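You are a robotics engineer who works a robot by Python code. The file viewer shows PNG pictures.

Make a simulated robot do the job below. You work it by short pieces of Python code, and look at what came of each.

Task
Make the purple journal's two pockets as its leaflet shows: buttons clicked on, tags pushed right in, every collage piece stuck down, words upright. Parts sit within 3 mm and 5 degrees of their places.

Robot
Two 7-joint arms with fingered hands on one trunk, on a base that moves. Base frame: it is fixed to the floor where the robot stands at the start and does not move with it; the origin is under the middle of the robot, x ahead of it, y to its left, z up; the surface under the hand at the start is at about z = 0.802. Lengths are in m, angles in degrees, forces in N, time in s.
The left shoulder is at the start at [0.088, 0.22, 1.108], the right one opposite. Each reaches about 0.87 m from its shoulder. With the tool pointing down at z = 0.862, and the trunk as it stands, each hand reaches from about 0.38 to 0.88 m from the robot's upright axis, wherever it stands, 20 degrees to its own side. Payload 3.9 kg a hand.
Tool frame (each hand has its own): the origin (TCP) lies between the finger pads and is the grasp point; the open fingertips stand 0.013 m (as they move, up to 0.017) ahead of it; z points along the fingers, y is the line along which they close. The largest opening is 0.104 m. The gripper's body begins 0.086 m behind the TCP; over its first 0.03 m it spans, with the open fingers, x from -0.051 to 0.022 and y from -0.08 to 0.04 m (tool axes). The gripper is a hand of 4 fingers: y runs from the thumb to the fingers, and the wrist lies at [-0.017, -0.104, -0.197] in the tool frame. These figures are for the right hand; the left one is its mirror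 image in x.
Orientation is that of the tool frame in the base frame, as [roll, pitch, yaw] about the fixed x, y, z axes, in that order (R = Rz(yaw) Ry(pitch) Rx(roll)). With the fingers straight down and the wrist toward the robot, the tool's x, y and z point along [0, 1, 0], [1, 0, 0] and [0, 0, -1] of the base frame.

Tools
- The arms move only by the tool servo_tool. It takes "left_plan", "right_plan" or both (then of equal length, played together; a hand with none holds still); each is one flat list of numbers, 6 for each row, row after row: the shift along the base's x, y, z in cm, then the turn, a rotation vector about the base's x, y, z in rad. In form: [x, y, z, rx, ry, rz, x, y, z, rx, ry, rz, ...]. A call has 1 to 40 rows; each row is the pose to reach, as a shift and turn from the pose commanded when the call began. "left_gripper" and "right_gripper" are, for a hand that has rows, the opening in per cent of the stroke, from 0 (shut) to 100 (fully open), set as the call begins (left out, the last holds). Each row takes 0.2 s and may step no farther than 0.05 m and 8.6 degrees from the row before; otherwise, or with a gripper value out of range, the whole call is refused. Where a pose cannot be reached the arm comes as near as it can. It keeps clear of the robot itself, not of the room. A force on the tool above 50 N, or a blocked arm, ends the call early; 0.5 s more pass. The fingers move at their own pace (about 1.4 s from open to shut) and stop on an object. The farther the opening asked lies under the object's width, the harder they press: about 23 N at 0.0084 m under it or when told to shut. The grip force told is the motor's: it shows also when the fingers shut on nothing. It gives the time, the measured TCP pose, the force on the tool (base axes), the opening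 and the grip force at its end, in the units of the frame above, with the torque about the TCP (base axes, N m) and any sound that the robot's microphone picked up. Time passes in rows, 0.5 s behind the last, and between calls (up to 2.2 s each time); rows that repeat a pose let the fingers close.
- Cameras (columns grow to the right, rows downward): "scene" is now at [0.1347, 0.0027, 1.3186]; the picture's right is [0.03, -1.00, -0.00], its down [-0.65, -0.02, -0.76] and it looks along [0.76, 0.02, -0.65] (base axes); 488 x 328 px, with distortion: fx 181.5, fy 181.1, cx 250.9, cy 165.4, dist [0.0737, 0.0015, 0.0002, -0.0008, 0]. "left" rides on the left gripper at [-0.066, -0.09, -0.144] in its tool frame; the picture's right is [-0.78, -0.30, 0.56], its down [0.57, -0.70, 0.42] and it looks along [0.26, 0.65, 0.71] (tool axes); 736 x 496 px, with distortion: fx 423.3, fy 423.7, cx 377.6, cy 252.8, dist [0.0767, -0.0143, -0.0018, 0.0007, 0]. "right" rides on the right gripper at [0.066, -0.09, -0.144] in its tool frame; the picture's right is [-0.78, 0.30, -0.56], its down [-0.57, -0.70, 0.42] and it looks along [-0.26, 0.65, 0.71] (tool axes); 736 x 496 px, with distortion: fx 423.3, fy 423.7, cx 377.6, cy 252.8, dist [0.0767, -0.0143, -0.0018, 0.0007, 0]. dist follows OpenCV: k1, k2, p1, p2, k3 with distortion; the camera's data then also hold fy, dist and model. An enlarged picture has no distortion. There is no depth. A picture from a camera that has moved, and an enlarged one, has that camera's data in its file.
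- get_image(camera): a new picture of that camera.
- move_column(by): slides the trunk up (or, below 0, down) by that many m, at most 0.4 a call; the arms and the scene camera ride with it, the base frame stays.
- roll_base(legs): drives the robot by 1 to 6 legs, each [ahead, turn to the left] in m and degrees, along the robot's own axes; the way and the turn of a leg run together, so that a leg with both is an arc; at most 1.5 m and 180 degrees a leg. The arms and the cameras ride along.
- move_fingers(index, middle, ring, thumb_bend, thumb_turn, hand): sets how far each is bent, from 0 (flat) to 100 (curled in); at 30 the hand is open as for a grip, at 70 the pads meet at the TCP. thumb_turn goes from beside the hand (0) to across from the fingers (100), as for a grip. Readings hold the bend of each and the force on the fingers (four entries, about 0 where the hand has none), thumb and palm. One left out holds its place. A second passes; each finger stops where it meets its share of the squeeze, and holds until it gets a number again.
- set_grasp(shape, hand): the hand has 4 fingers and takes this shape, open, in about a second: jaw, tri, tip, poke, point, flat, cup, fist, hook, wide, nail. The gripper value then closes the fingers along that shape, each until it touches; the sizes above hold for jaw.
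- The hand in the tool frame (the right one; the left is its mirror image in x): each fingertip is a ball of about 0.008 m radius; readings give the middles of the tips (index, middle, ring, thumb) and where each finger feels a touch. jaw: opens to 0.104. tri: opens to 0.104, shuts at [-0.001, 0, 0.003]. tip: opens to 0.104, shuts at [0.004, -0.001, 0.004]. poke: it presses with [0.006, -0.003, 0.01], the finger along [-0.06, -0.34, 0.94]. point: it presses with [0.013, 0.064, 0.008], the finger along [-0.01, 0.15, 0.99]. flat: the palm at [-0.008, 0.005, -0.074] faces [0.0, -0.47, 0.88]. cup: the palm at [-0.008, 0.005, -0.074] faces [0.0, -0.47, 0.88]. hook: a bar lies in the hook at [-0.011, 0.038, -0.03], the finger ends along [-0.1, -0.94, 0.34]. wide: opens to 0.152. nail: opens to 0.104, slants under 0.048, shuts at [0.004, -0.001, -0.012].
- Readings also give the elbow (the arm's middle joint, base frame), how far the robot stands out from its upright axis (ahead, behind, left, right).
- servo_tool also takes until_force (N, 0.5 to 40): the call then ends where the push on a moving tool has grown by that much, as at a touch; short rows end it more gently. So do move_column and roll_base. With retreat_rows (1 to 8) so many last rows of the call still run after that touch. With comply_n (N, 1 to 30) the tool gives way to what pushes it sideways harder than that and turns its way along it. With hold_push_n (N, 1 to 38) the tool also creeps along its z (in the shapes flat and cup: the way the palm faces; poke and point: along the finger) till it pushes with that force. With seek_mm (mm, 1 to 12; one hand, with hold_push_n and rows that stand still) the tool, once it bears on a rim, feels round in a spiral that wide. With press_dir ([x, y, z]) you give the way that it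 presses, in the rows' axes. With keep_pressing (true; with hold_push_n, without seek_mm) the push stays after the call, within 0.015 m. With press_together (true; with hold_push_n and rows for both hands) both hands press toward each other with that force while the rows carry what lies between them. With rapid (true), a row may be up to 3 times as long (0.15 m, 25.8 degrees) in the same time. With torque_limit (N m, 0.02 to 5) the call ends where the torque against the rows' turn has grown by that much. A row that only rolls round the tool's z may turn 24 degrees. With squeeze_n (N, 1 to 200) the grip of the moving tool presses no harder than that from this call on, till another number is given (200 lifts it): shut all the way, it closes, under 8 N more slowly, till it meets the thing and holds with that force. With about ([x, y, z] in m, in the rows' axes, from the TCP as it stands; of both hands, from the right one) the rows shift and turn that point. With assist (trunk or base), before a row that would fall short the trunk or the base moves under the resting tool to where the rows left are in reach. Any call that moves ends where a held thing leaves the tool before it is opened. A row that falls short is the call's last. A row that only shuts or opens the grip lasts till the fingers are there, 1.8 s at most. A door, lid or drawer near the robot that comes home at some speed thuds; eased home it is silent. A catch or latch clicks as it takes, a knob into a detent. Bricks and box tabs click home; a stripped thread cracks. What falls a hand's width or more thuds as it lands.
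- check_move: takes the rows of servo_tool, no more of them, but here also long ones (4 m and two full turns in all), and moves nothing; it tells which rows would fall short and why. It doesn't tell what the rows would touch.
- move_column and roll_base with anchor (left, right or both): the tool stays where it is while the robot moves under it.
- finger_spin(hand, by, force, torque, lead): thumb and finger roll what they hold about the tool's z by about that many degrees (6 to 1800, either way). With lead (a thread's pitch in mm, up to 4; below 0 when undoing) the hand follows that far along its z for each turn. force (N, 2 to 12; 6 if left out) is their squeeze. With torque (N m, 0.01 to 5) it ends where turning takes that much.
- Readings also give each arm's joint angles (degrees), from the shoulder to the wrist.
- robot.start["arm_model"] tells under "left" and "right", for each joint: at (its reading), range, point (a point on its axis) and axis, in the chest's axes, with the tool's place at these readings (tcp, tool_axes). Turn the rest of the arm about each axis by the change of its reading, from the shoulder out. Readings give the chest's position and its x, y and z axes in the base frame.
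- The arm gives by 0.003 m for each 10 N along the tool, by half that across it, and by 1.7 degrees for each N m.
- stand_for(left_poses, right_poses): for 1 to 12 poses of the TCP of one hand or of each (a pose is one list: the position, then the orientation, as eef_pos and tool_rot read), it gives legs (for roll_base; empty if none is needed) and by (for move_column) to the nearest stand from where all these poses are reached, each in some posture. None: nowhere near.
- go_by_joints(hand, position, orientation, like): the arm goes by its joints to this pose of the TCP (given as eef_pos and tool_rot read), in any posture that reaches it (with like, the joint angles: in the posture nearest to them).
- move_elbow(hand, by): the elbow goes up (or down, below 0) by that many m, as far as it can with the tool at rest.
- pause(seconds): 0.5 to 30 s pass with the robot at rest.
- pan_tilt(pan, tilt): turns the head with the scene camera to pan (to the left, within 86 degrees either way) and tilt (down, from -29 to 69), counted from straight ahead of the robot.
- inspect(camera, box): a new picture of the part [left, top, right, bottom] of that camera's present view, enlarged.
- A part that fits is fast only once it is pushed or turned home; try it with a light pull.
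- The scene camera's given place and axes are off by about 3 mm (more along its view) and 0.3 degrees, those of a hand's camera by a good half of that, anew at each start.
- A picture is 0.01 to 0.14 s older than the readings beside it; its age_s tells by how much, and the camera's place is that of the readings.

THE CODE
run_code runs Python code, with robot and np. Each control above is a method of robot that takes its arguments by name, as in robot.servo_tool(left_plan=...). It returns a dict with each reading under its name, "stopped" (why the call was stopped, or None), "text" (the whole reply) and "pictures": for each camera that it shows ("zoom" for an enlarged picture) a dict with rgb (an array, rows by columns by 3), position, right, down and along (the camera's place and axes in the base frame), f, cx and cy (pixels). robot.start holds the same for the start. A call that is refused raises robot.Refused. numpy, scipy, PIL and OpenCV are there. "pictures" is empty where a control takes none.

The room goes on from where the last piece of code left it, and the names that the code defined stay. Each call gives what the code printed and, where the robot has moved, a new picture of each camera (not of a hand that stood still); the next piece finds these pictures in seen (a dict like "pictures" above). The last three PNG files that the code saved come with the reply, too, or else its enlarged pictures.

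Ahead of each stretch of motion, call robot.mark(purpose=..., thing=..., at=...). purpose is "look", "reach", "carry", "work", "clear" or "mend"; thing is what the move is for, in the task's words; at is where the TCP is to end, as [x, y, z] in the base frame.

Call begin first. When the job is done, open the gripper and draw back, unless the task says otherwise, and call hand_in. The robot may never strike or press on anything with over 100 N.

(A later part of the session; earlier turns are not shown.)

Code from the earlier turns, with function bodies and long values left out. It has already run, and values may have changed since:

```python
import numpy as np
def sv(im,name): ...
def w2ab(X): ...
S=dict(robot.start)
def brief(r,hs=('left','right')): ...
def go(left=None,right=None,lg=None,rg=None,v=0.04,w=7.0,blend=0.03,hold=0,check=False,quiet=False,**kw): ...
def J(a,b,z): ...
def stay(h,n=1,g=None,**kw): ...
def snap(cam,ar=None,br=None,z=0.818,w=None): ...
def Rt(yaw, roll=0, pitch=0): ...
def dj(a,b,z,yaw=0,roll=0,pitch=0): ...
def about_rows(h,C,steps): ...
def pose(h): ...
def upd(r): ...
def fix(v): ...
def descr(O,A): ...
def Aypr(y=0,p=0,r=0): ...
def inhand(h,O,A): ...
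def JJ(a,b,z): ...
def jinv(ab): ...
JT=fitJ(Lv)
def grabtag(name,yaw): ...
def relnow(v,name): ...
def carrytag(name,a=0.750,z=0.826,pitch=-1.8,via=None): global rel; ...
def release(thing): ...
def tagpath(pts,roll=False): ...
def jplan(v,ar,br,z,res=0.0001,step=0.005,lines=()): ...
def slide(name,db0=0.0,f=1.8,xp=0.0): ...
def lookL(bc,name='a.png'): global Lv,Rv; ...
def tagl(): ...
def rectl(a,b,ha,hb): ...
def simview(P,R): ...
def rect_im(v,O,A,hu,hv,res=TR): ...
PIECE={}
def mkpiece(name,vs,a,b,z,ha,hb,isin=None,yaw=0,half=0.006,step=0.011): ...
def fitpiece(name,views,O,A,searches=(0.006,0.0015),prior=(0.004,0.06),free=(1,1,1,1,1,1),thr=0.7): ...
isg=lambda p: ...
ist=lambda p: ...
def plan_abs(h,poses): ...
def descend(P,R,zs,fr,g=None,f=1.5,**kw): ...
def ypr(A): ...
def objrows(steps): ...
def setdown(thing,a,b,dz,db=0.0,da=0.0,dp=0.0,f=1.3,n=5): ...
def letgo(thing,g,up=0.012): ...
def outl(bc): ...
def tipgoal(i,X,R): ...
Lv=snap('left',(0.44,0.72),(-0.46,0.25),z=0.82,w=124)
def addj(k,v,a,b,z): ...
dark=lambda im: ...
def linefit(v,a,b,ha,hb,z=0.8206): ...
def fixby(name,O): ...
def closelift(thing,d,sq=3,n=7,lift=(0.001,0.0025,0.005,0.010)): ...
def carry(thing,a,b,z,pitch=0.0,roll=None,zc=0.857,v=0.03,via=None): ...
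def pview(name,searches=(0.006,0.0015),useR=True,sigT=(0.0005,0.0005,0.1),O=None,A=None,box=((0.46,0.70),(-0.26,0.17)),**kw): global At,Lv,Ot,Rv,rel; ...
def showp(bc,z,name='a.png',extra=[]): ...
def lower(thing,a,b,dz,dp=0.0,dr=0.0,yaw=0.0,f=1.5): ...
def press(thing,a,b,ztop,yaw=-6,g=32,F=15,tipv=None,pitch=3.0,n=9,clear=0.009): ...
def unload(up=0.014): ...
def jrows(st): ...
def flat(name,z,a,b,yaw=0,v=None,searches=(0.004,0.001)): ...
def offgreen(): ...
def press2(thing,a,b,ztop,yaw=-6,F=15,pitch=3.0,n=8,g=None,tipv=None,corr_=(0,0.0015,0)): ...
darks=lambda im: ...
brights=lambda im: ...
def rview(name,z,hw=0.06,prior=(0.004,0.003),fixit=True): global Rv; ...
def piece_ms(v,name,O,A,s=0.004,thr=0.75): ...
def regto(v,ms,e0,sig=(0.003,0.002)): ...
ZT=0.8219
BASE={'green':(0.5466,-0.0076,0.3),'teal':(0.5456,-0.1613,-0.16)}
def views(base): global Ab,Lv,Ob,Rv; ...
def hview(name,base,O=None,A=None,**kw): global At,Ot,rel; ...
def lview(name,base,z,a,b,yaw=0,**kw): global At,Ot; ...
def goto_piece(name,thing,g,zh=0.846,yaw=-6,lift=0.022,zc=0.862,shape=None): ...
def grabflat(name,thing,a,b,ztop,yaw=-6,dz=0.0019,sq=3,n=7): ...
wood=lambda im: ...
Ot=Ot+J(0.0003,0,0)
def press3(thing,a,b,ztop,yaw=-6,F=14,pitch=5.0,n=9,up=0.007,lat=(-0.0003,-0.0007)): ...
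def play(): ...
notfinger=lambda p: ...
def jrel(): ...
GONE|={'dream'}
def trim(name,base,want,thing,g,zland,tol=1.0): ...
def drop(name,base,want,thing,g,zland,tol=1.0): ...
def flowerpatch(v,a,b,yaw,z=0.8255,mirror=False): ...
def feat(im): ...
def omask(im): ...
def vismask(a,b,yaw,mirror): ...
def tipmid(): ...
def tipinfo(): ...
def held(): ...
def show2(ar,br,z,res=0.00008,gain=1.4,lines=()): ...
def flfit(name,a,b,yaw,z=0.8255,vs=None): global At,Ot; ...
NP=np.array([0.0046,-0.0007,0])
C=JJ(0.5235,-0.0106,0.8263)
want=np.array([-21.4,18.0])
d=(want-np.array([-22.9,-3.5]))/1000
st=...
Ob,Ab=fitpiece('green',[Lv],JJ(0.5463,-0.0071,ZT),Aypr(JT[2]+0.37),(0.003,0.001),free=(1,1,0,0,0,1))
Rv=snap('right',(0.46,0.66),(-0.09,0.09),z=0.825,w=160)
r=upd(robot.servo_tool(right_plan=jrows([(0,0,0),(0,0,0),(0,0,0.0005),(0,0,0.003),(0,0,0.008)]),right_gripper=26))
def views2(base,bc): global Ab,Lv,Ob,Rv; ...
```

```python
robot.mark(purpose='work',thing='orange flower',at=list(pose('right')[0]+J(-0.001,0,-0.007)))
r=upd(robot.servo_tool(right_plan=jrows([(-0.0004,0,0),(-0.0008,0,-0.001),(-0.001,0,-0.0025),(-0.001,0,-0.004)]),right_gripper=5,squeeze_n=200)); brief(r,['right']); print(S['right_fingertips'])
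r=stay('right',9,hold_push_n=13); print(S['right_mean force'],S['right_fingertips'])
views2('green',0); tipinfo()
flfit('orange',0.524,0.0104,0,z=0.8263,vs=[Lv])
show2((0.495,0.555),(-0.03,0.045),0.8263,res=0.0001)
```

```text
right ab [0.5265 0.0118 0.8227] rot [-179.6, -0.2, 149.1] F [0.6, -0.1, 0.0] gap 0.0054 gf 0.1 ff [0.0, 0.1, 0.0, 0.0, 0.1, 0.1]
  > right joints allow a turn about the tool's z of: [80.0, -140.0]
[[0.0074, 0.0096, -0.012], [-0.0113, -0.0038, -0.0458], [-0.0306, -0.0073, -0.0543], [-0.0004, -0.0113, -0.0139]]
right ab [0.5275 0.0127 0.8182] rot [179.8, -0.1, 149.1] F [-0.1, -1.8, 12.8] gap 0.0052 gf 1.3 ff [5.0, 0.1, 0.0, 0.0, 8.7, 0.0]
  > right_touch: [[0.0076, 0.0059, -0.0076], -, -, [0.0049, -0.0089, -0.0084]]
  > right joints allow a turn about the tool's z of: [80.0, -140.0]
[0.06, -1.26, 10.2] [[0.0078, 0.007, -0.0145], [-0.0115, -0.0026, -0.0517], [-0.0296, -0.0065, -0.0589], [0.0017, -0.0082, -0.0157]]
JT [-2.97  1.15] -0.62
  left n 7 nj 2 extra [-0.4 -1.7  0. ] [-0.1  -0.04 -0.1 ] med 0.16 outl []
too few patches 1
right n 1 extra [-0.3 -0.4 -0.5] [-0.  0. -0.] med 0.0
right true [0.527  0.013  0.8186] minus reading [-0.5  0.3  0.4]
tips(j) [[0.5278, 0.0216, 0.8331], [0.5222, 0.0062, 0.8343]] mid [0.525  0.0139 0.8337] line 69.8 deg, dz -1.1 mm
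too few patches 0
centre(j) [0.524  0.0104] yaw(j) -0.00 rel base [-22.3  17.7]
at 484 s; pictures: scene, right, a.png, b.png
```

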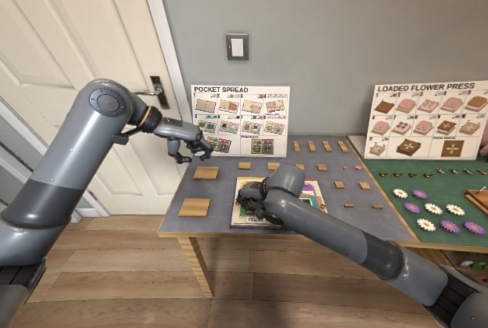

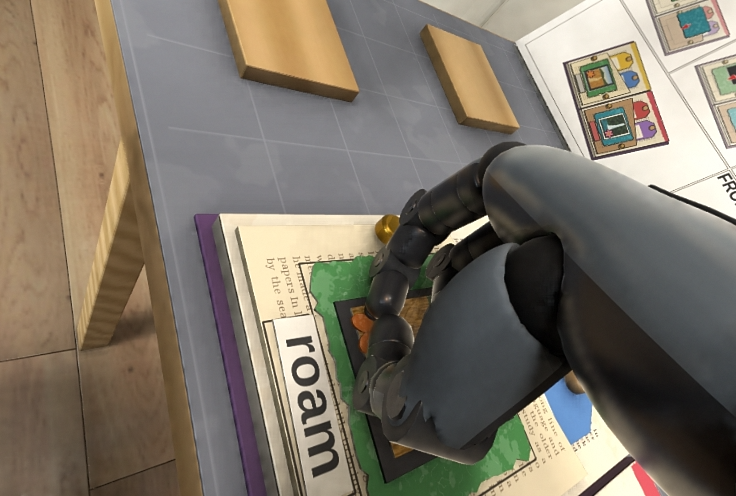

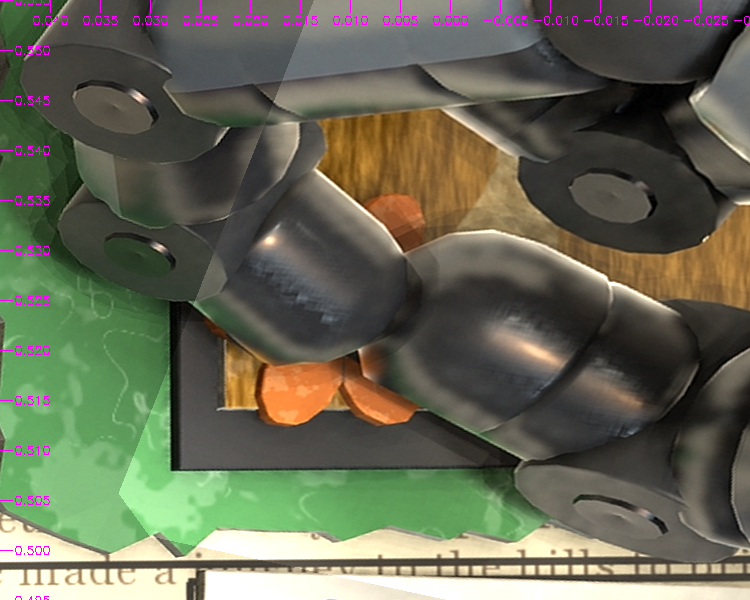

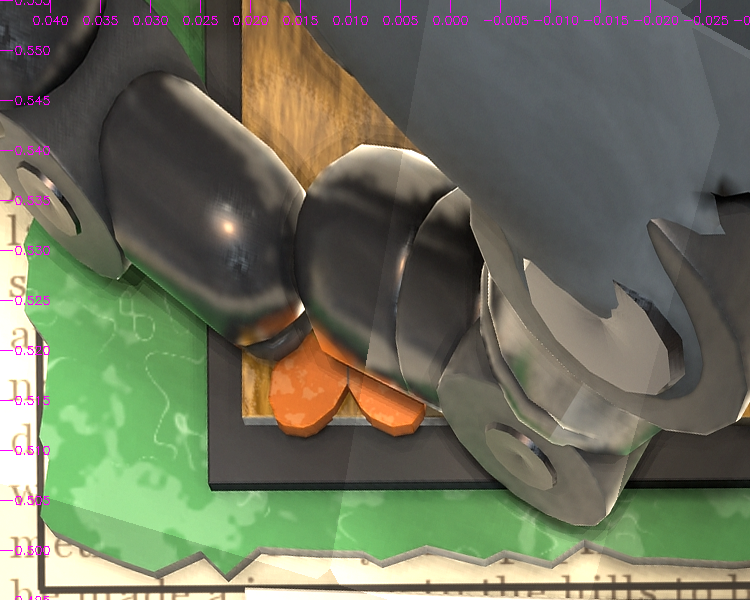

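```python
robot.mark(purpose='clear',thing='orange flower',at=list(pose('right')[0]+J(0,0,0.017)))
r=upd(robot.servo_tool(right_plan=[0,0,0.4,0,0,0, 0,0,1.1,0,0,0, 0,0,2.2,0,0,0]))
P0,R0=pose('right'); R=Rt(-11,0,0); o=w2ab(PIECE['pink']['O']); tgt=J(o[0],o[1],0.826)-R@NP+J(-0.001,0.0022,-0.0007)
robot.mark(purpose='reach',thing='pink flower',at=list(tgt))
d=tgt-P0; d[2]=0; d/=np.linalg.norm(d); A0=P0+0.025*d; A0[2]=0.853; A1=tgt-0.035*d; A1[2]=0.848
go(right=[(A0,Rt(42,0,0)),(A1,R),(tgt,R)],v=0.038,rg=31)
print(S['right_fingertips'])
O,A=rview('pink',0.814,hw=0.035); print(descr(O,A))
Rk=Rv; pview(None,useR=False); Rv=Rk
Ob,Ab=fitpiece('green',[Lv],JJ(0.5463,-0.0071,ZT),Aypr(JT[2]+0.37),(0.003,0.001),free=(1,1,0,0,0,1))
flfit('orange',0.524,0.0104,0,z=0.8263,vs=[Lv])
sv(jplan(Lv,(0.47,0.62),(-0.24,0.07),0.8235,res=0.00025,step=0),'b.png')
```

```text
right ab [ 0.7587 -0.4282  0.823 ] rot [-179.8, -0.1, 91.0] F [-0.1, 0.0, -0.3] gap 0.0323 gf 0.2 ff [0.0, 0.0, 0.0, 0.0, 0.0, 0.1]
  > right joints allow a turn about the tool's z of: [80.0, -50.0]
[[0.0087, 0.0219, -0.0113], [-0.0112, -0.0032, -0.0459], [-0.0295, -0.0071, -0.0541], [0.0012, -0.0243, -0.0126]]
right true [ 0.7586 -0.43    0.8239] minus reading [-0.1 -1.9  0.9]
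patches [('right', 9, 0.04)] at [ 0.7595 -0.4268  0.8141] yaw 0.00 pitch 0.01 roll -0.01
true [ 0.7592 -0.4301  0.8238]
[[ 0.7824 -0.4257  0.8351]
 [ 0.7356 -0.4244  0.8365]]
at [ 0.7595 -0.4268  0.8141] yaw 0.00 pitch 0.01 roll -0.01
JT [-2.4  -0.84] -0.57
  left n 9 nj 0 extra [-0.4 -1.2  1.3] [-0.11 -0.04 -0.1 ] med 0.16 outl [('qN8', 1.5), ('qN9', 1.6)]
patches [('left', 9, 0.03)] at [ 0.5445 -0.0078  0.8219] yaw -0.13 pitch 0.00 roll 0.00
patches [('left', 8, 0.05)] at [0.5225 0.0102 0.8263] yaw -0.36 pitch 0.00 roll 0.00
centre(j) [0.5239 0.0105] yaw(j) 0.20 rel base [-22.2  17.8]
at 489 s; pictures: scene, right, a.png, b.png
```

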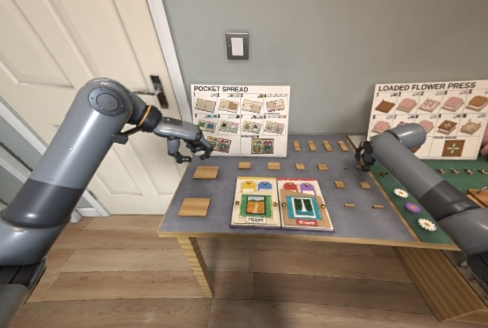

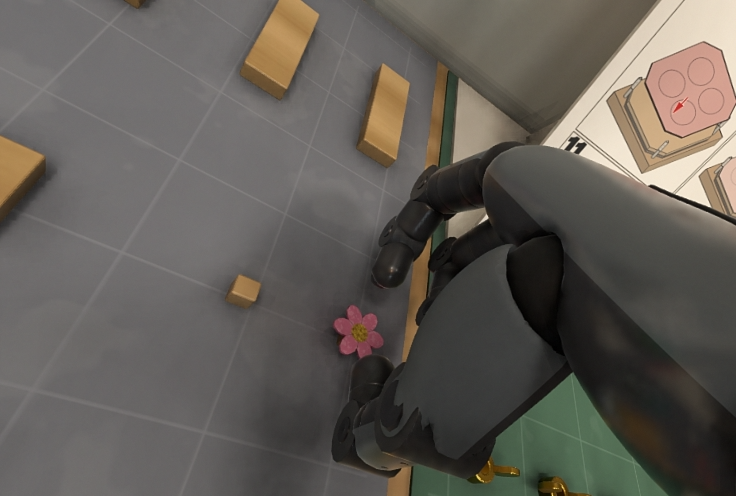

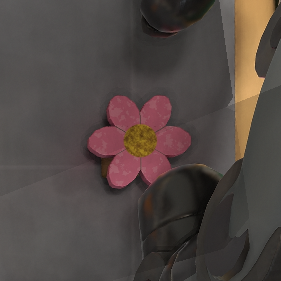

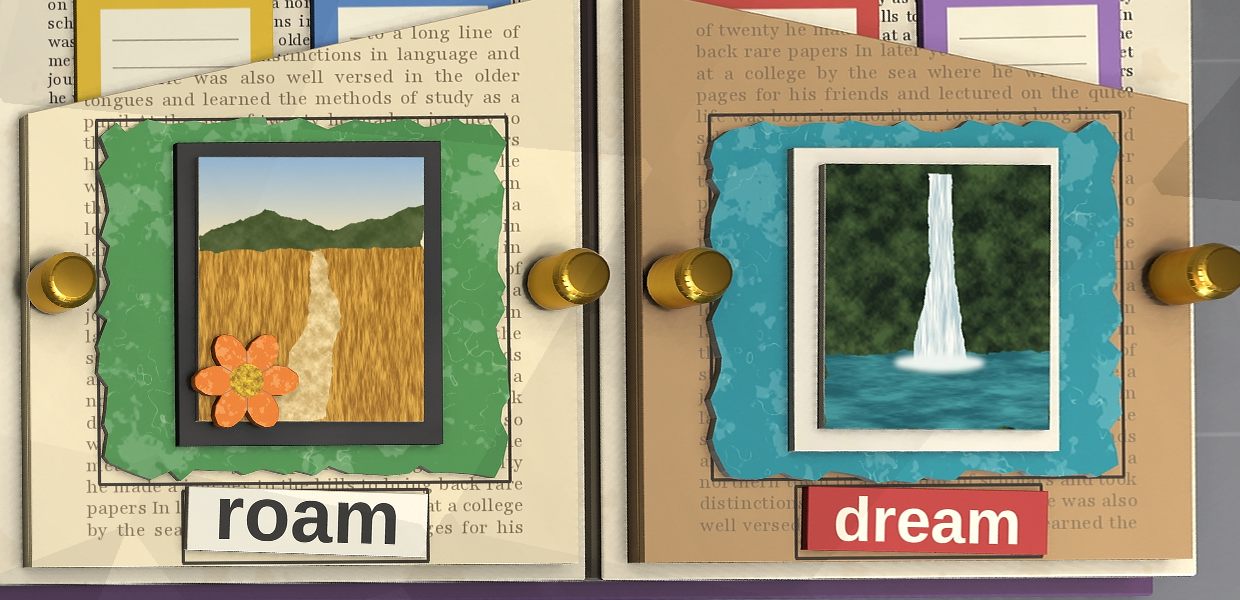

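```python
P0,R0=pose('right'); o=w2ab(O); R=Rt(-12,0,-0.5); tgt=J(o[0],o[1],0)-R@np.array([0.0046,-0.0015,0]); tgt[2]=0.8083
robot.mark(purpose='reach',thing='pink flower',at=list(tgt))
z0=P0[2]; z=tgt[2]
descend(tgt,R,[z+(z0-z)*0.72,z+(z0-z)*0.42,z+0.003,z+0.001,z],[0.6,1,1,1,1],f=None,g=28)
O,A=rview('pink',0.814,hw=0.035); print(descr(O,A)); print(S['right_fingertips'])
```

```text
right ab [ 0.7575 -0.4287  0.8077] rot [179.6, 0.2, 89.7] F [1.2, 0.1, 0.5] gap 0.0298 gf 0.0 ff [0.0, 0.1, 0.0, 0.0, 0.0, 0.1]
  > right joints allow a turn about the tool's z of: [70.0, -50.0]
right true [ 0.7574 -0.4305  0.8086] minus reading [-0.2 -1.8  0.9]
patches [('right', 9, 0.03)] at [ 0.7593 -0.426   0.8147] yaw -0.02 pitch -0.00 roll 0.00
true [ 0.7582 -0.4314  0.8079]
[[ 0.7814 -0.4274  0.8193]
 [ 0.7362 -0.4254  0.8201]]
at [ 0.7593 -0.426   0.8147] yaw -0.02 pitch -0.00 roll 0.00
[[0.0087, 0.0219, -0.0113], [-0.0112, -0.0032, -0.0459], [-0.0295, -0.0071, -0.0541], [0.0012, -0.0227, -0.0124]]
at 490 s; pictures: scene, right, a.png
```

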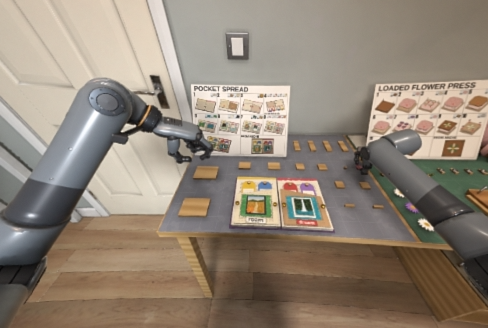

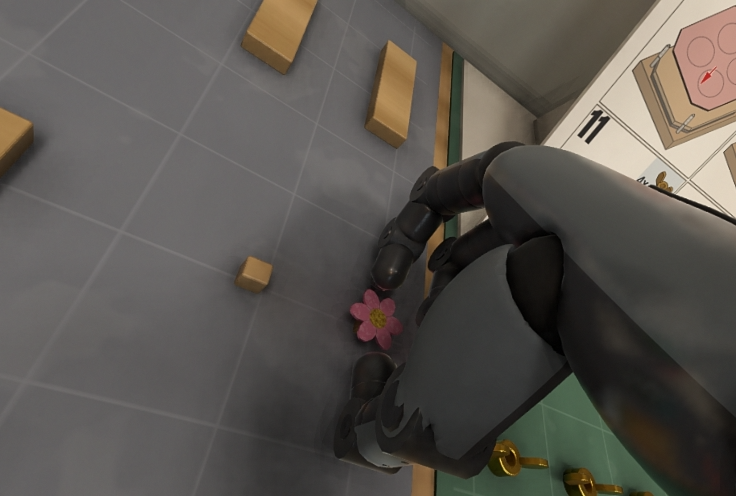

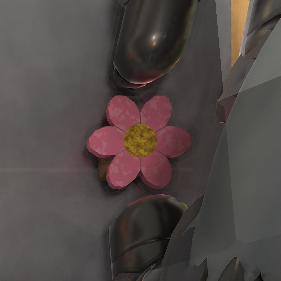

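```python
h_=closelift('pink flower',(0.002,-0.0003,0),sq=4,n=5); print(h_,S['right_fingertips'])
GONE.add('pink')
O,A=rview('pink',0.824,hw=0.035,fixit=False,prior=(0.006,0.1))
rel=inhand('right',O,A); print(descr(O,A),np.round(rel[0],4))
```

```text
right ab [ 0.7617 -0.4307  0.8075] rot [179.6, 0.2, 89.8] F [0.4, 0.2, 0.5] gap 0.0206 gf 4.1 ff [2.4, 0.1, 0.0, 0.0, 1.8, 0.0]
  > right_touch: [[0.0079, 0.0115, -0.0057], -, -, [0.0021, -0.0111, -0.0056]]
  > right joints allow a turn about the tool's z of: [70.0, -40.0]
[[0.0094, 0.0168, -0.0123], [-0.0107, -0.003, -0.0484], [-0.0295, -0.0066, -0.0575], [0.0012, -0.0176, -0.013]]
right ab [ 0.7603 -0.4301  0.8174] rot [179.6, 0.2, 89.7] F [-0.1, -0.2, 0.1] gap 0.0202 gf 3.8 ff [2.2, 0.0, 0.0, 0.0, 2.2, 0.0]
  > right_touch: [[0.0071, 0.0119, -0.0053], -, -, [0.0019, -0.0121, -0.0048]]
  > right joints allow a turn about the tool's z of: [70.0, -50.0]
True [[0.0094, 0.0168, -0.0123], [-0.0107, -0.0031, -0.0546], [-0.03, -0.0059, -0.0601], [0.0002, -0.0173, -0.0128]]
right true [ 0.7602 -0.4319  0.8183] minus reading [-0.2 -1.8  0.9]
patches [('right', 6, 0.07)] at [ 0.7596 -0.4268  0.8233] yaw 0.55 pitch 1.04 roll -2.05
[[ 0.7785 -0.4262  0.8307]
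 [ 0.7432 -0.428   0.831 ]]
at [ 0.7596 -0.4268  0.8233] yaw 0.55 pitch 1.04 roll -2.05 [ 0.0049 -0.0016 -0.005 ]
at 493 s; pictures: scene, right, a.png
```

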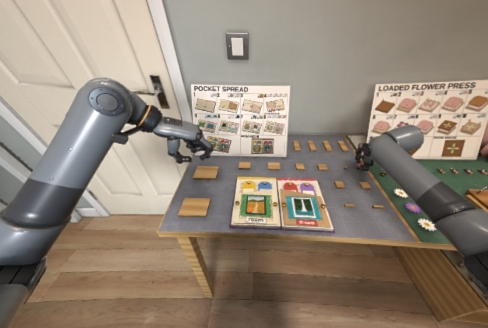

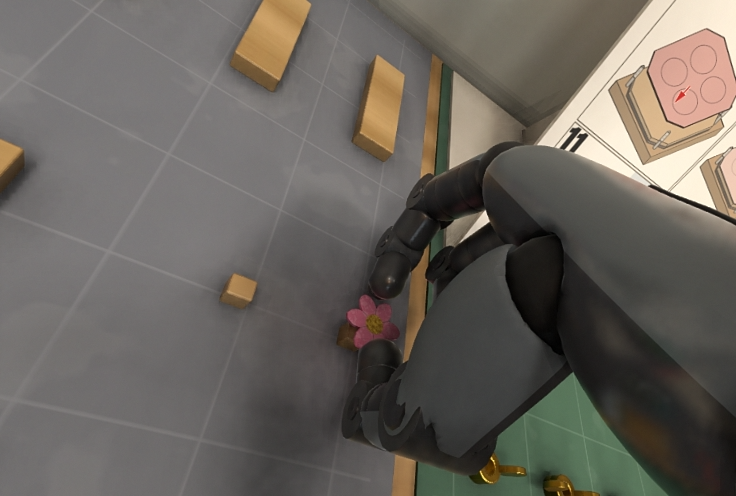

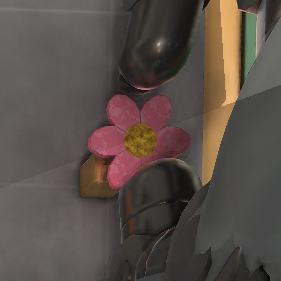

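```python
carry('pink flower',0.5241+0.0008,-0.1804,0.8310,pitch=0.0,roll=0.0,zc=0.841,v=0.028)
if not S['stopped']:
    hview('pink','teal'); print(np.round(jrel(),1))
show2((0.495,0.555),(-0.215,-0.14),w2ab(Ot)[2],res=0.0001)
```

```text
right ab [ 0.5217 -0.1845  0.8258] rot [178.9, -2.1, 88.5] F [-0.2, 0.3, -0.5] gap 0.0202 gf 4.1 ff [2.1, 0.1, 0.1, 0.0, 2.1, 0.1]
  > right_touch: [[0.0067, 0.0122, -0.005], -, -, [0.0009, -0.0127, -0.0054]]
  > right joints allow a turn about the tool's z of: [30.0, -260.0]
JT [-2.68 -0.71] -0.63
  left n 9 nj 1 extra [-0.5 -1.   1. ] [-0.11 -0.04 -0.1 ] med 0.16 outl [('qN1', 0.6), ('qN9', 1.4), ('riser1', 2.0)]
patches [('left', 5, 0.03)] at [ 0.5419 -0.1611  0.8219] yaw -0.82 pitch 0.00 roll 0.00
right n 6 extra [ 3.  -0.2  1.6] [ 0.01 -0.01 -0.02] med 0.02
right n 6 extra [ 3.  -0.2  1.6] [ 0.01 -0.01 -0.02] med 0.02
right true [ 0.5231 -0.1875  0.8264] minus reading [ 1.4 -3.1  0.6]
base(j) [ 0.5454 -0.1608] -0.19
expected at [ 0.5225 -0.1826  0.8315] yaw -0.63 pitch -0.15 roll 0.04
patches [('left', 8, 0.06), ('right', 5, 0.11)] at [ 0.5224 -0.1823  0.8318] yaw 0.05 pitch -0.75 roll 0.73
centre(j) [ 0.5261 -0.1822  0.8318] yaw(j) 0.67 rel [ 0.0051 -0.0018 -0.0053] tips [[0.545, -0.1823, 0.8393], [0.5097, -0.1838, 0.8388]]
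[-19.3 -21.4   9.9]
at 497 s; pictures: scene, right, a.png, b.png
```

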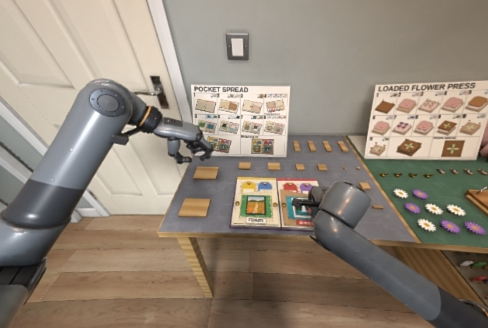

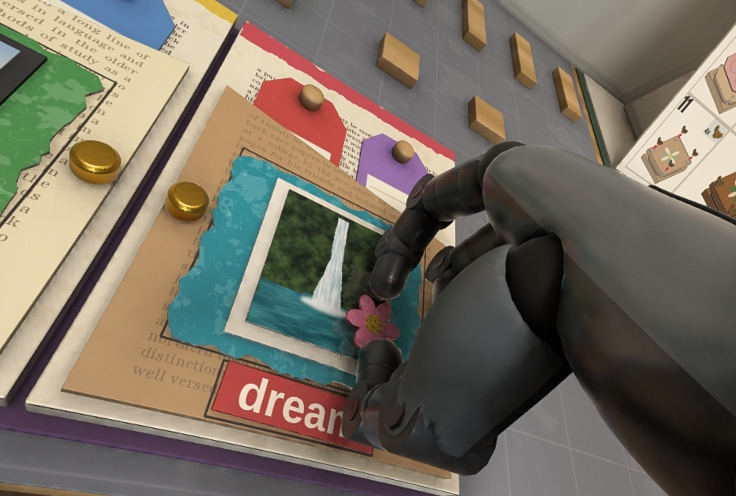

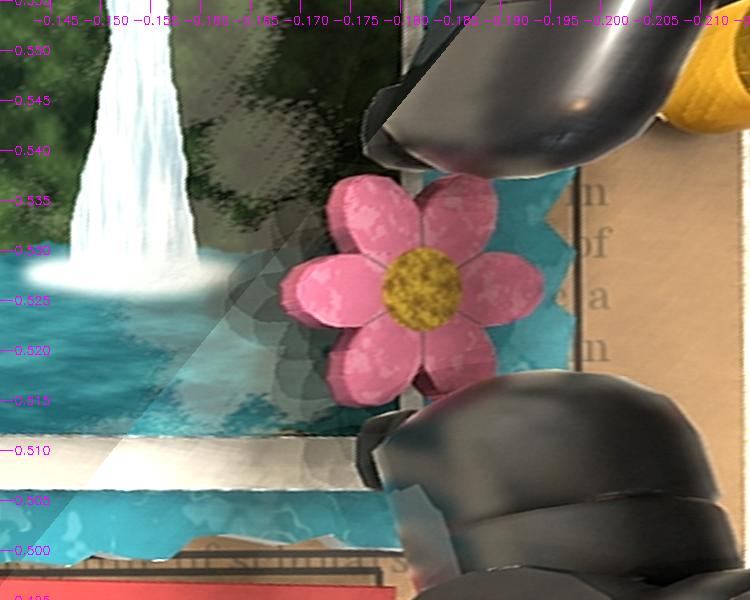

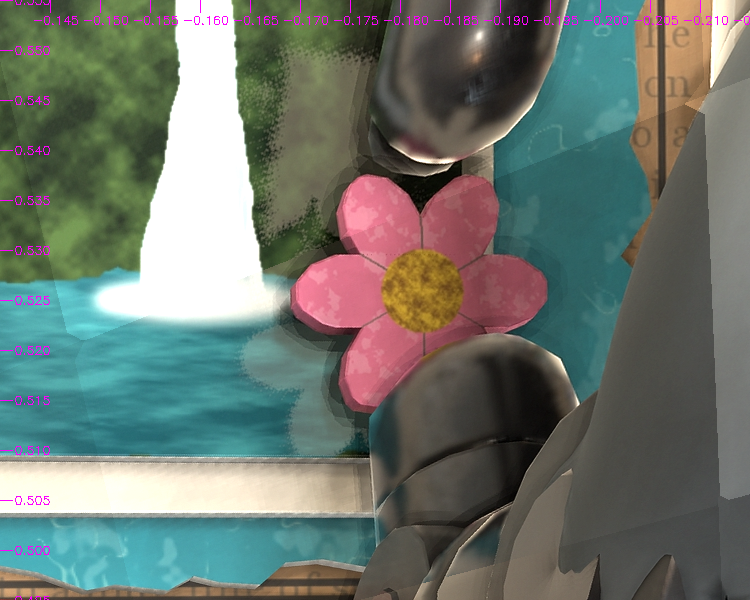

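```python
WP=np.array([-21.3,-20.1]); d=(WP-jrel()[:2])/1000; o=jinv(w2ab(Ot))
lower('pink flower',o[0]+d[0],o[1]+d[1],0.0047,dp=0.5,dr=-0.5,yaw=0.0)
hview('pink','teal',searches=(0.003,0.001)); print(np.round(jrel(),1))
show2((0.495,0.555),(-0.215,-0.14),w2ab(Ot)[2],res=0.0001)
```

```text
right ab [ 0.519  -0.1827  0.82  ] rot [179.3, -1.5, 87.9] F [0.1, 0.4, 0.2] gap 0.0202 gf 4.2 ff [2.1, 0.0, 0.1, 0.0, 2.0, 0.1]
  > right_touch: [[0.0068, 0.0124, -0.0046], -, -, [0.001, -0.0118, -0.0046]]
  > right joints allow a turn about the tool's z of: [30.0, -260.0]
JT [-2.55 -0.96] -0.62
  left n 8 nj 0 extra [-0.6 -1.2  1.4] [-0.1  -0.05 -0.1 ] med 0.2 outl [('qN8', 1.5), ('qN9', 1.6)]
patches [('left', 5, 0.02)] at [ 0.542  -0.1614  0.8219] yaw -0.84 pitch 0.00 roll 0.00
right n 6 extra [ 4.1 -0.2  0.6] [ 0.03 -0.02 -0.04] med 0.03
right n 6 extra [ 4.1 -0.2  0.5] [ 0.03 -0.02 -0.04] med 0.03
right true [ 0.5199 -0.1862  0.8219] minus reading [ 0.9 -3.5  1.9]
base(j) [ 0.5454 -0.1608] -0.21
expected at [ 0.5193 -0.1809  0.8273] yaw -0.51 pitch -0.22 roll 0.24
patches [('left', 6, 0.12), ('right', 6, 0.11)] at [ 0.5194 -0.181   0.8272] yaw -0.86 pitch 0.41 roll 0.53
centre(j) [ 0.523  -0.1807  0.8272] yaw(j) -0.24 rel [ 0.005  -0.0017 -0.0052] tips [[0.5419, -0.1808, 0.8347], [0.5066, -0.182, 0.8345]]
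[-22.4 -19.9   5.3]
at 498 s; pictures: scene, right, a.png, b.png
```

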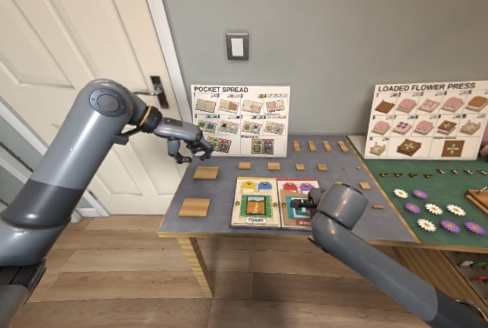

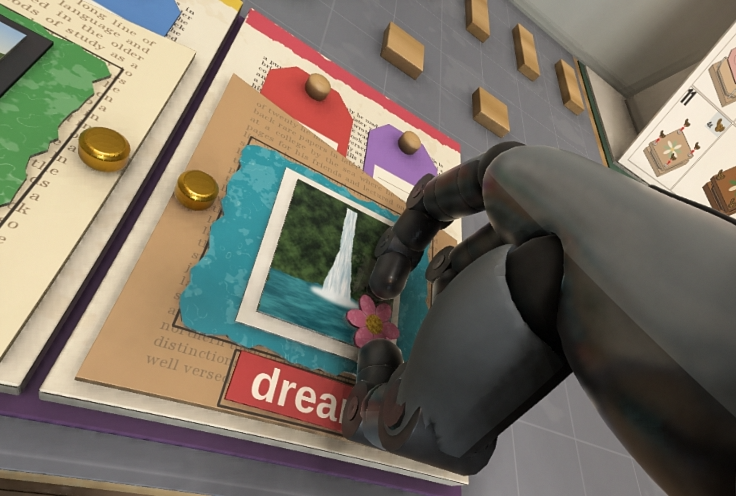

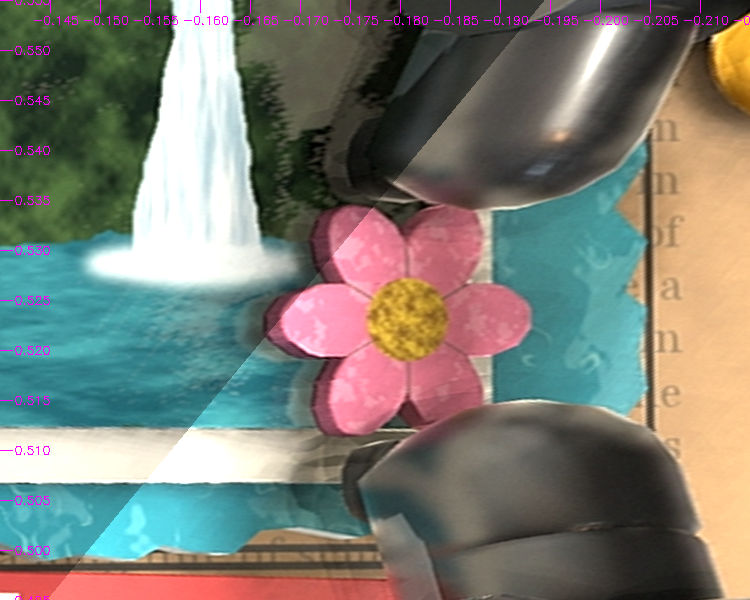

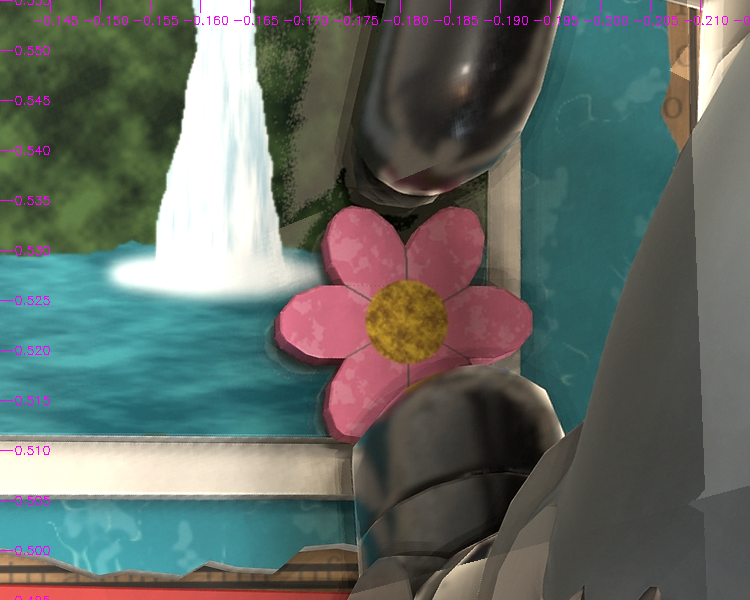

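```python
robot.mark(purpose='carry',thing='pink flower',at=list(pose('right')[0]+J(0.0008,0,-0.0006)))
r=upd(robot.servo_tool(right_plan=jrows([(0.0005,0,-0.0002),(0.0008,0,-0.0005)]))); brief(r,['right'])
hview('pink','teal',searches=(0.003,0.001)); d=jrel(); print(np.round(d,1))
if np.hypot(*(d[:2]-WP))<1.0:
    robot.mark(purpose='clear',thing='pink flower',at=list(pose('right')[0]+J(0,0,0.008)))
    r=upd(robot.servo_tool(right_plan=jrows([(0,0,0),(0,0,0),(0,0,0.0005),(0,0,0.003),(0,0,0.008)]),right_gripper=27)); brief(r,['right'])
    lview('pink','teal',0.8263,0.524,-0.1808); print(np.round(jrel(),1))
show2((0.495,0.555),(-0.215,-0.14),w2ab(Ot)[2],res=0.0001)
```

```text
right ab [ 0.5203 -0.1829  0.8207] rot [179.3, -1.5, 87.9] F [0.0, 0.0, 0.0] gap 0.0201 gf 3.8 ff [2.7, 0.0, 0.1, 0.0, 2.7, 0.1]
  > right_touch: [[0.0065, 0.0114, -0.0049], -, -, [0.0031, -0.0121, -0.0054]]
  > right joints allow a turn about the tool's z of: [30.0, -260.0]
JT [-2.78 -0.75] -0.62
  left n 9 nj 1 extra [-0.4 -1.1  1.1] [-0.1  -0.05 -0.1 ] med 0.16 outl [('qN8', 1.5), ('qN9', 1.5), ('riser1', 2.2)]
patches [('left', 5, 0.03)] at [ 0.5418 -0.1611  0.8219] yaw -0.84 pitch 0.00 roll 0.00
right n 6 extra [3.3 0.3 0.7] [ 0.02 -0.02 -0.04] med 0.03
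right n 6 extra [3.3 0.3 0.8] [ 0.02 -0.02 -0.04] med 0.03
right true [ 0.5208 -0.186   0.8218] minus reading [ 0.5 -3.1  1.1]
base(j) [ 0.5454 -0.1607] -0.21
expected at [ 0.5203 -0.1809  0.8271] yaw -0.86 pitch 0.42 roll 0.54
patches [('left', 6, 0.13), ('right', 6, 0.1)] at [ 0.5201 -0.1801  0.8269] yaw -4.15 pitch 0.48 roll 0.89
centre(j) [ 0.5239 -0.18    0.8269] yaw(j) -3.53 rel [ 0.0056 -0.0021 -0.005 ] tips [[0.5423, -0.1808, 0.8343], [0.5083, -0.1798, 0.8342]]
[-21.5 -19.3   5. ]
right ab [ 0.5211 -0.1845  0.8301] rot [179.3, -1.5, 87.9] F [-1.0, 0.1, 0.2] gap 0.0279 gf 0.0 ff [0.0, 0.1, 0.1, 0.1, 0.0, 0.0]
  > right joints allow a turn about the tool's z of: [30.0, -260.0]
JT [-4.07 -0.35] -0.6
  left n 9 nj 1 extra [ 0.7 -1.2  1.2] [-0.1  -0.05 -0.1 ] med 0.23 outl [('qN8', 1.0), ('qN9', 1.4), ('riser1', 1.8)]
patches [('left', 5, 0.04)] at [ 0.5407 -0.1606  0.8219] yaw -0.84 pitch 0.00 roll 0.00
right n 6 extra [ 1.7  1.2 -0.2] [ 0.02 -0.03 -0.05] med 0.04
right n 6 extra [ 1.7  1.2 -0.1] [ 0.02 -0.03 -0.04] med 0.04
right true [ 0.5203 -0.1862  0.8306] minus reading [-0.8 -1.8  0.5]
base(j) [ 0.5456 -0.1606] -0.24
patches [('left', 9, 0.08)] at [ 0.5191 -0.1796  0.8263] yaw -2.59 pitch 0.00 roll 0.00
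   -> ['left'] centre(j) [ 0.5241 -0.1798] yaw(j) -1.99
patches [('right', 9, 0.05)] at [ 0.5188 -0.1798  0.8263] yaw -2.76 pitch 0.00 roll 0.00
   -> ['right'] centre(j) [ 0.5239 -0.18  ] yaw(j) -2.16
patches [('left', 9, 0.18), ('right', 9, 0.16)] at [ 0.5189 -0.1797  0.8263] yaw -2.59 pitch 0.00 roll 0.00
   -> ['left', 'right'] centre(j) [ 0.524 -0.18 ] yaw(j) -1.99
tips [[0.5474, -0.1825, 0.8434], [0.5025, -0.1816, 0.843]]
[-21.6 -19.4   4.4]
at 501 s; pictures: scene, right, a.png, b.png
```

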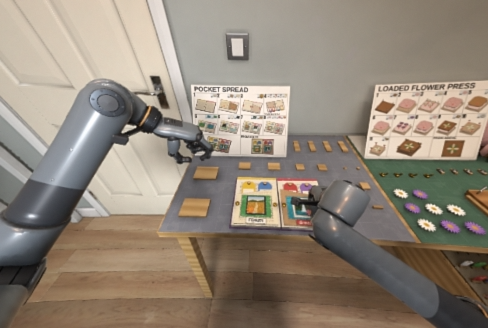

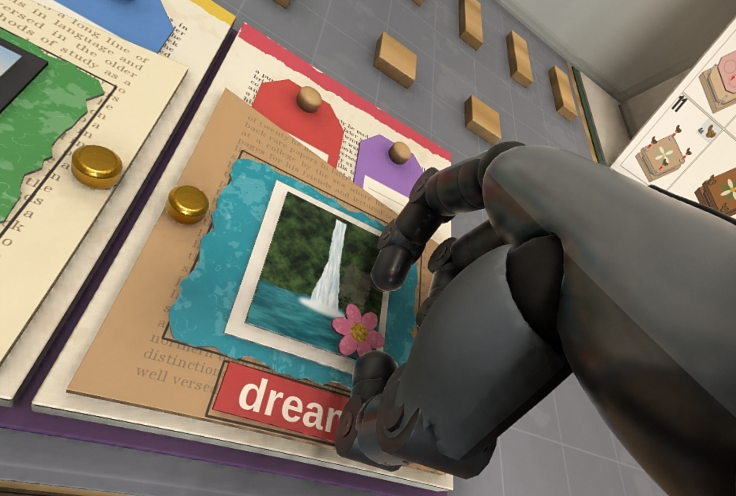

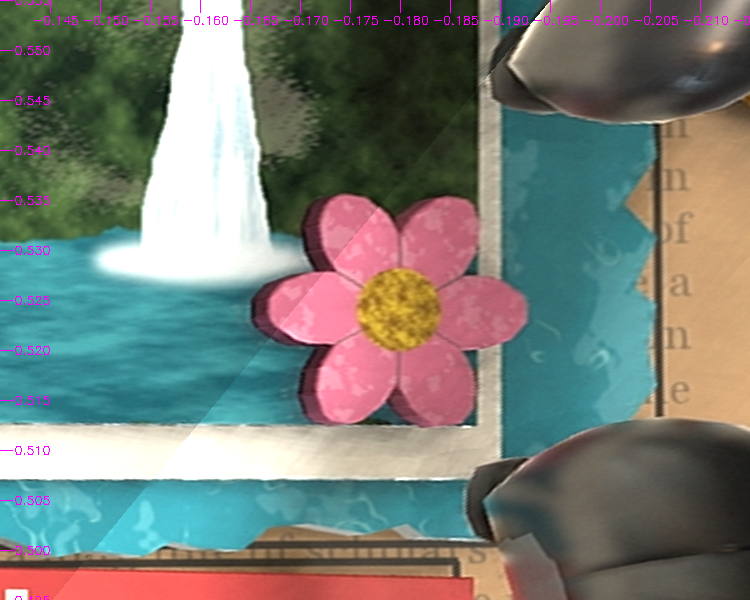

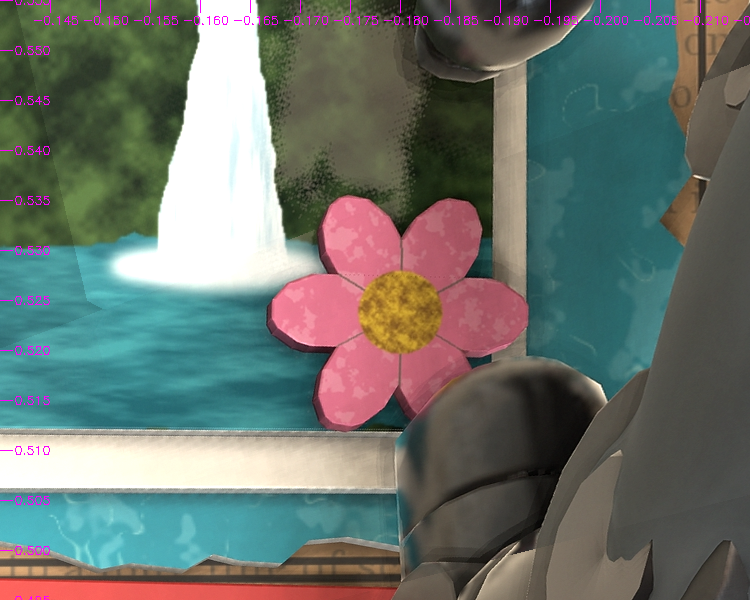

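```python
robot.mark(purpose='work',thing='pink flower',at=list(pose('right')[0]+J(-0.0005,0.002,-0.009)))
r=upd(robot.servo_tool(right_plan=jrows([(-0.0002,0.0006,0),(-0.0004,0.0012,-0.0015),(-0.0005,0.0016,-0.0035),(-0.0005,0.0016,-0.0055)]),right_gripper=5,squeeze_n=200)); brief(r,['right']); print(S['right_fingertips'])
r=stay('right',10,hold_push_n=13); print(S['right_mean force'],S['right_fingertips'])
views('teal'); tipinfo()
show2((0.495,0.555),(-0.215,-0.14),0.8263,res=0.0001)
```

```text
right ab [ 0.5217 -0.1819  0.8227] rot [179.3, -1.5, 87.9] F [0.4, -0.4, -0.3] gap 0.0054 gf 0.0 ff [0.1, 0.1, 0.0, 0.0, 0.0, 0.1]
  > right joints allow a turn about the tool's z of: [30.0, -260.0]
[[0.0081, 0.0093, -0.0115], [-0.0112, -0.0033, -0.0461], [-0.0302, -0.007, -0.0546], [0.0005, -0.012, -0.0135]]
right ab [ 0.5214 -0.1807  0.8179] rot [178.8, -1.9, 88.0] F [-1.8, -0.6, 12.8] gap 0.0049 gf 0.5 ff [5.4, 0.0, 0.0, 0.1, 8.2, 0.0]
  > right_touch: [[0.0066, 0.0061, -0.0068], -, -, [0.0035, -0.01, -0.0086]]
  > right joints allow a turn about the tool's z of: [30.0, -260.0]
[-1.32, -0.5, 10.62] [[0.0075, 0.0062, -0.014], [-0.0109, -0.0028, -0.0482], [-0.03, -0.007, -0.057], [0.0017, -0.0084, -0.0161]]
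JT [-1.41 -0.19] -0.66
  left n 7 nj 0 extra [-0.6 -1.5  1.4] [-0.11 -0.04 -0.1 ] med 0.26 outl [('qN1', 0.6), ('qN5', 2.2)]
patches [('left', 5, 0.02)] at [ 0.5431 -0.1605  0.8219] yaw -0.92 pitch 0.00 roll 0.00
right n 6 extra [ 2.  -1.6  1.4] [ 0.01 -0.   -0.  ] med 0.03
right n 6 extra [ 2.  -1.6  1.4] [0. 0. 0.] med 0.02
right true [ 0.5237 -0.1824  0.8187] minus reading [ 2.3 -1.6  0.8]
base(j) [ 0.5454 -0.1607] -0.26
tips(j) [[0.5336, -0.1773, 0.8331], [0.518, -0.1797, 0.8347]] mid [ 0.5258 -0.1785  0.8339] line 8.7 deg, dz -1.6 mm
at 505 s; pictures: scene, right, a.png, b.png
```

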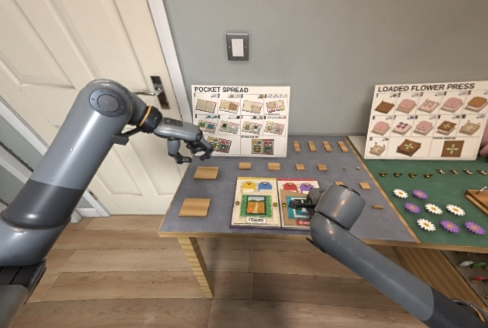

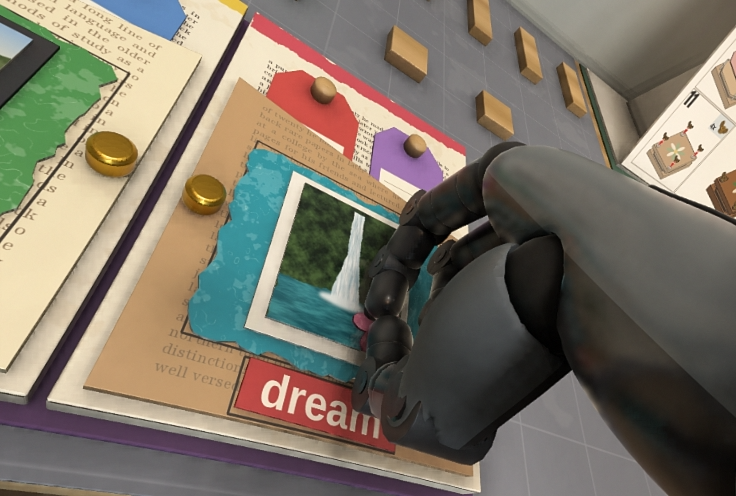

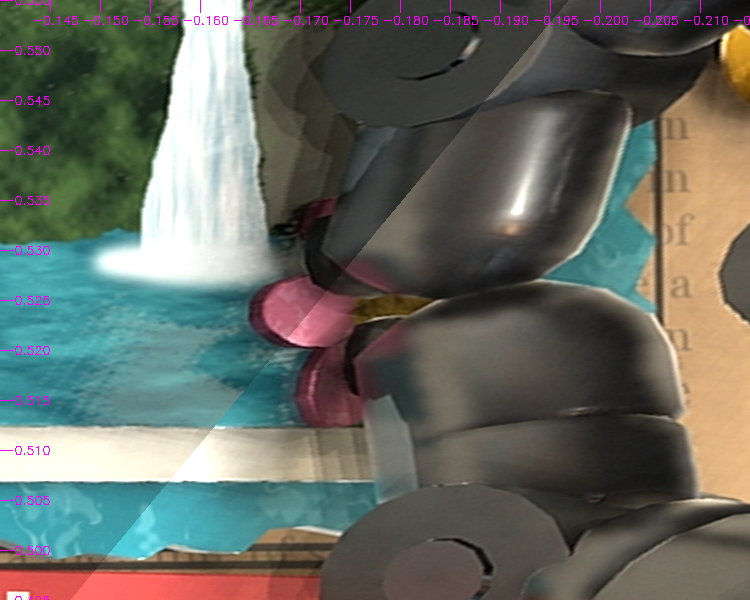

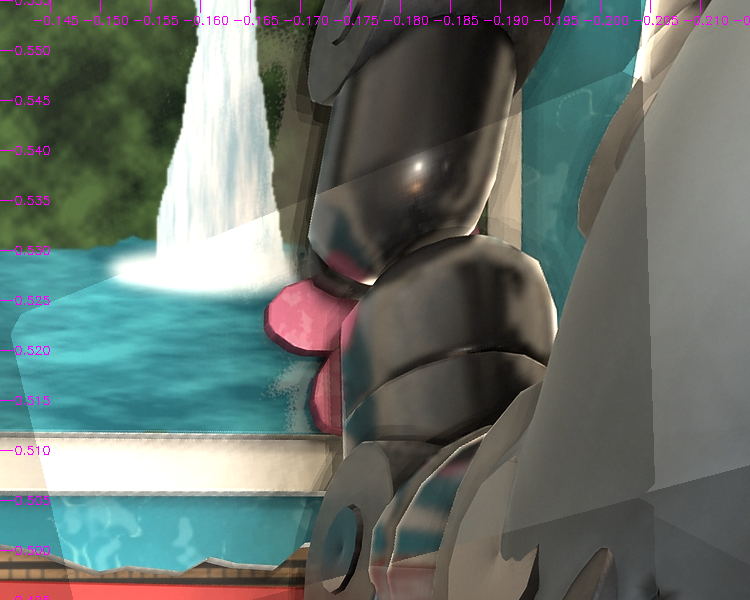

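```python
robot.mark(purpose='clear',thing='pink flower',at=list(pose('right')[0]+J(0,-0.03,0.065)))
r=upd(robot.servo_tool(right_plan=[0,0,0.4,0,0,0, 0,0,1.1,0,0,0, 0,0,2.2,0,0,0]))
r=upd(robot.servo_tool(right_plan=jrows([(0.003,-0.006,0.015),(0.008,-0.018,0.032),(0.012,-0.03,0.045)]),right_gripper=100)); brief(r,['right'])
views('teal')
flfit('pink',0.524,-0.180,-2,z=0.8263)
print(PIECE.keys())
sv(jplan(Rv,(0.47,0.69),(-0.25,-0.075),0.8218,res=0.0002,step=0),'a.png')
sv(jplan(Lv,(0.47,0.69),(-0.25,0.08),0.8218,res=0.00028,step=0),'b.png')
```

```text
right ab [ 0.5325 -0.2097  0.8785] rot [179.2, -1.5, 88.0] F [0.1, -0.1, 0.1] gap 0.0868 gf 0.0 ff [0.0, 0.0, 0.0, 0.0, 0.0, 0.0]
  > right joints allow a turn about the tool's z of: [80.0, -250.0]
JT [-2.91  0.66] -0.57
  left n 11 nj 2 extra [-0.9 -1.5 -0.9] [-0.09 -0.05 -0.1 ] med 0.12 outl [('qN8', 1.7), ('qN9', 1.6)]
patches [('left', 6, 0.03)] at [ 0.5418 -0.1599  0.8219] yaw -0.73 pitch 0.00 roll 0.00
right n 7 extra [ 2.3 -0.5  1.3] [ 0.06 -0.04 -0.03] med 0.05
right n 8 extra [ 2.2 -0.5  1.3] [ 0.06 -0.03 -0.04] med 0.03
right true [ 0.534  -0.2118  0.879 ] minus reading [ 1.5 -2.1  0.5]
base(j) [ 0.5455 -0.1609] -0.16
patches [('left', 9, 0.12), ('right', 9, 0.05)] at [ 0.5201 -0.1791  0.8263] yaw -2.38 pitch 0.00 roll 0.00
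centre(j) [ 0.5239 -0.1803] yaw(j) -1.81 rel base [-21.6 -19.4]
dict_keys(['green', 'teal', 'black', 'white', 'field', 'wf', 'orange', 'roam', 'dream', 'pink'])
at 508 s; pictures: scene, right, a.png, b.png
```

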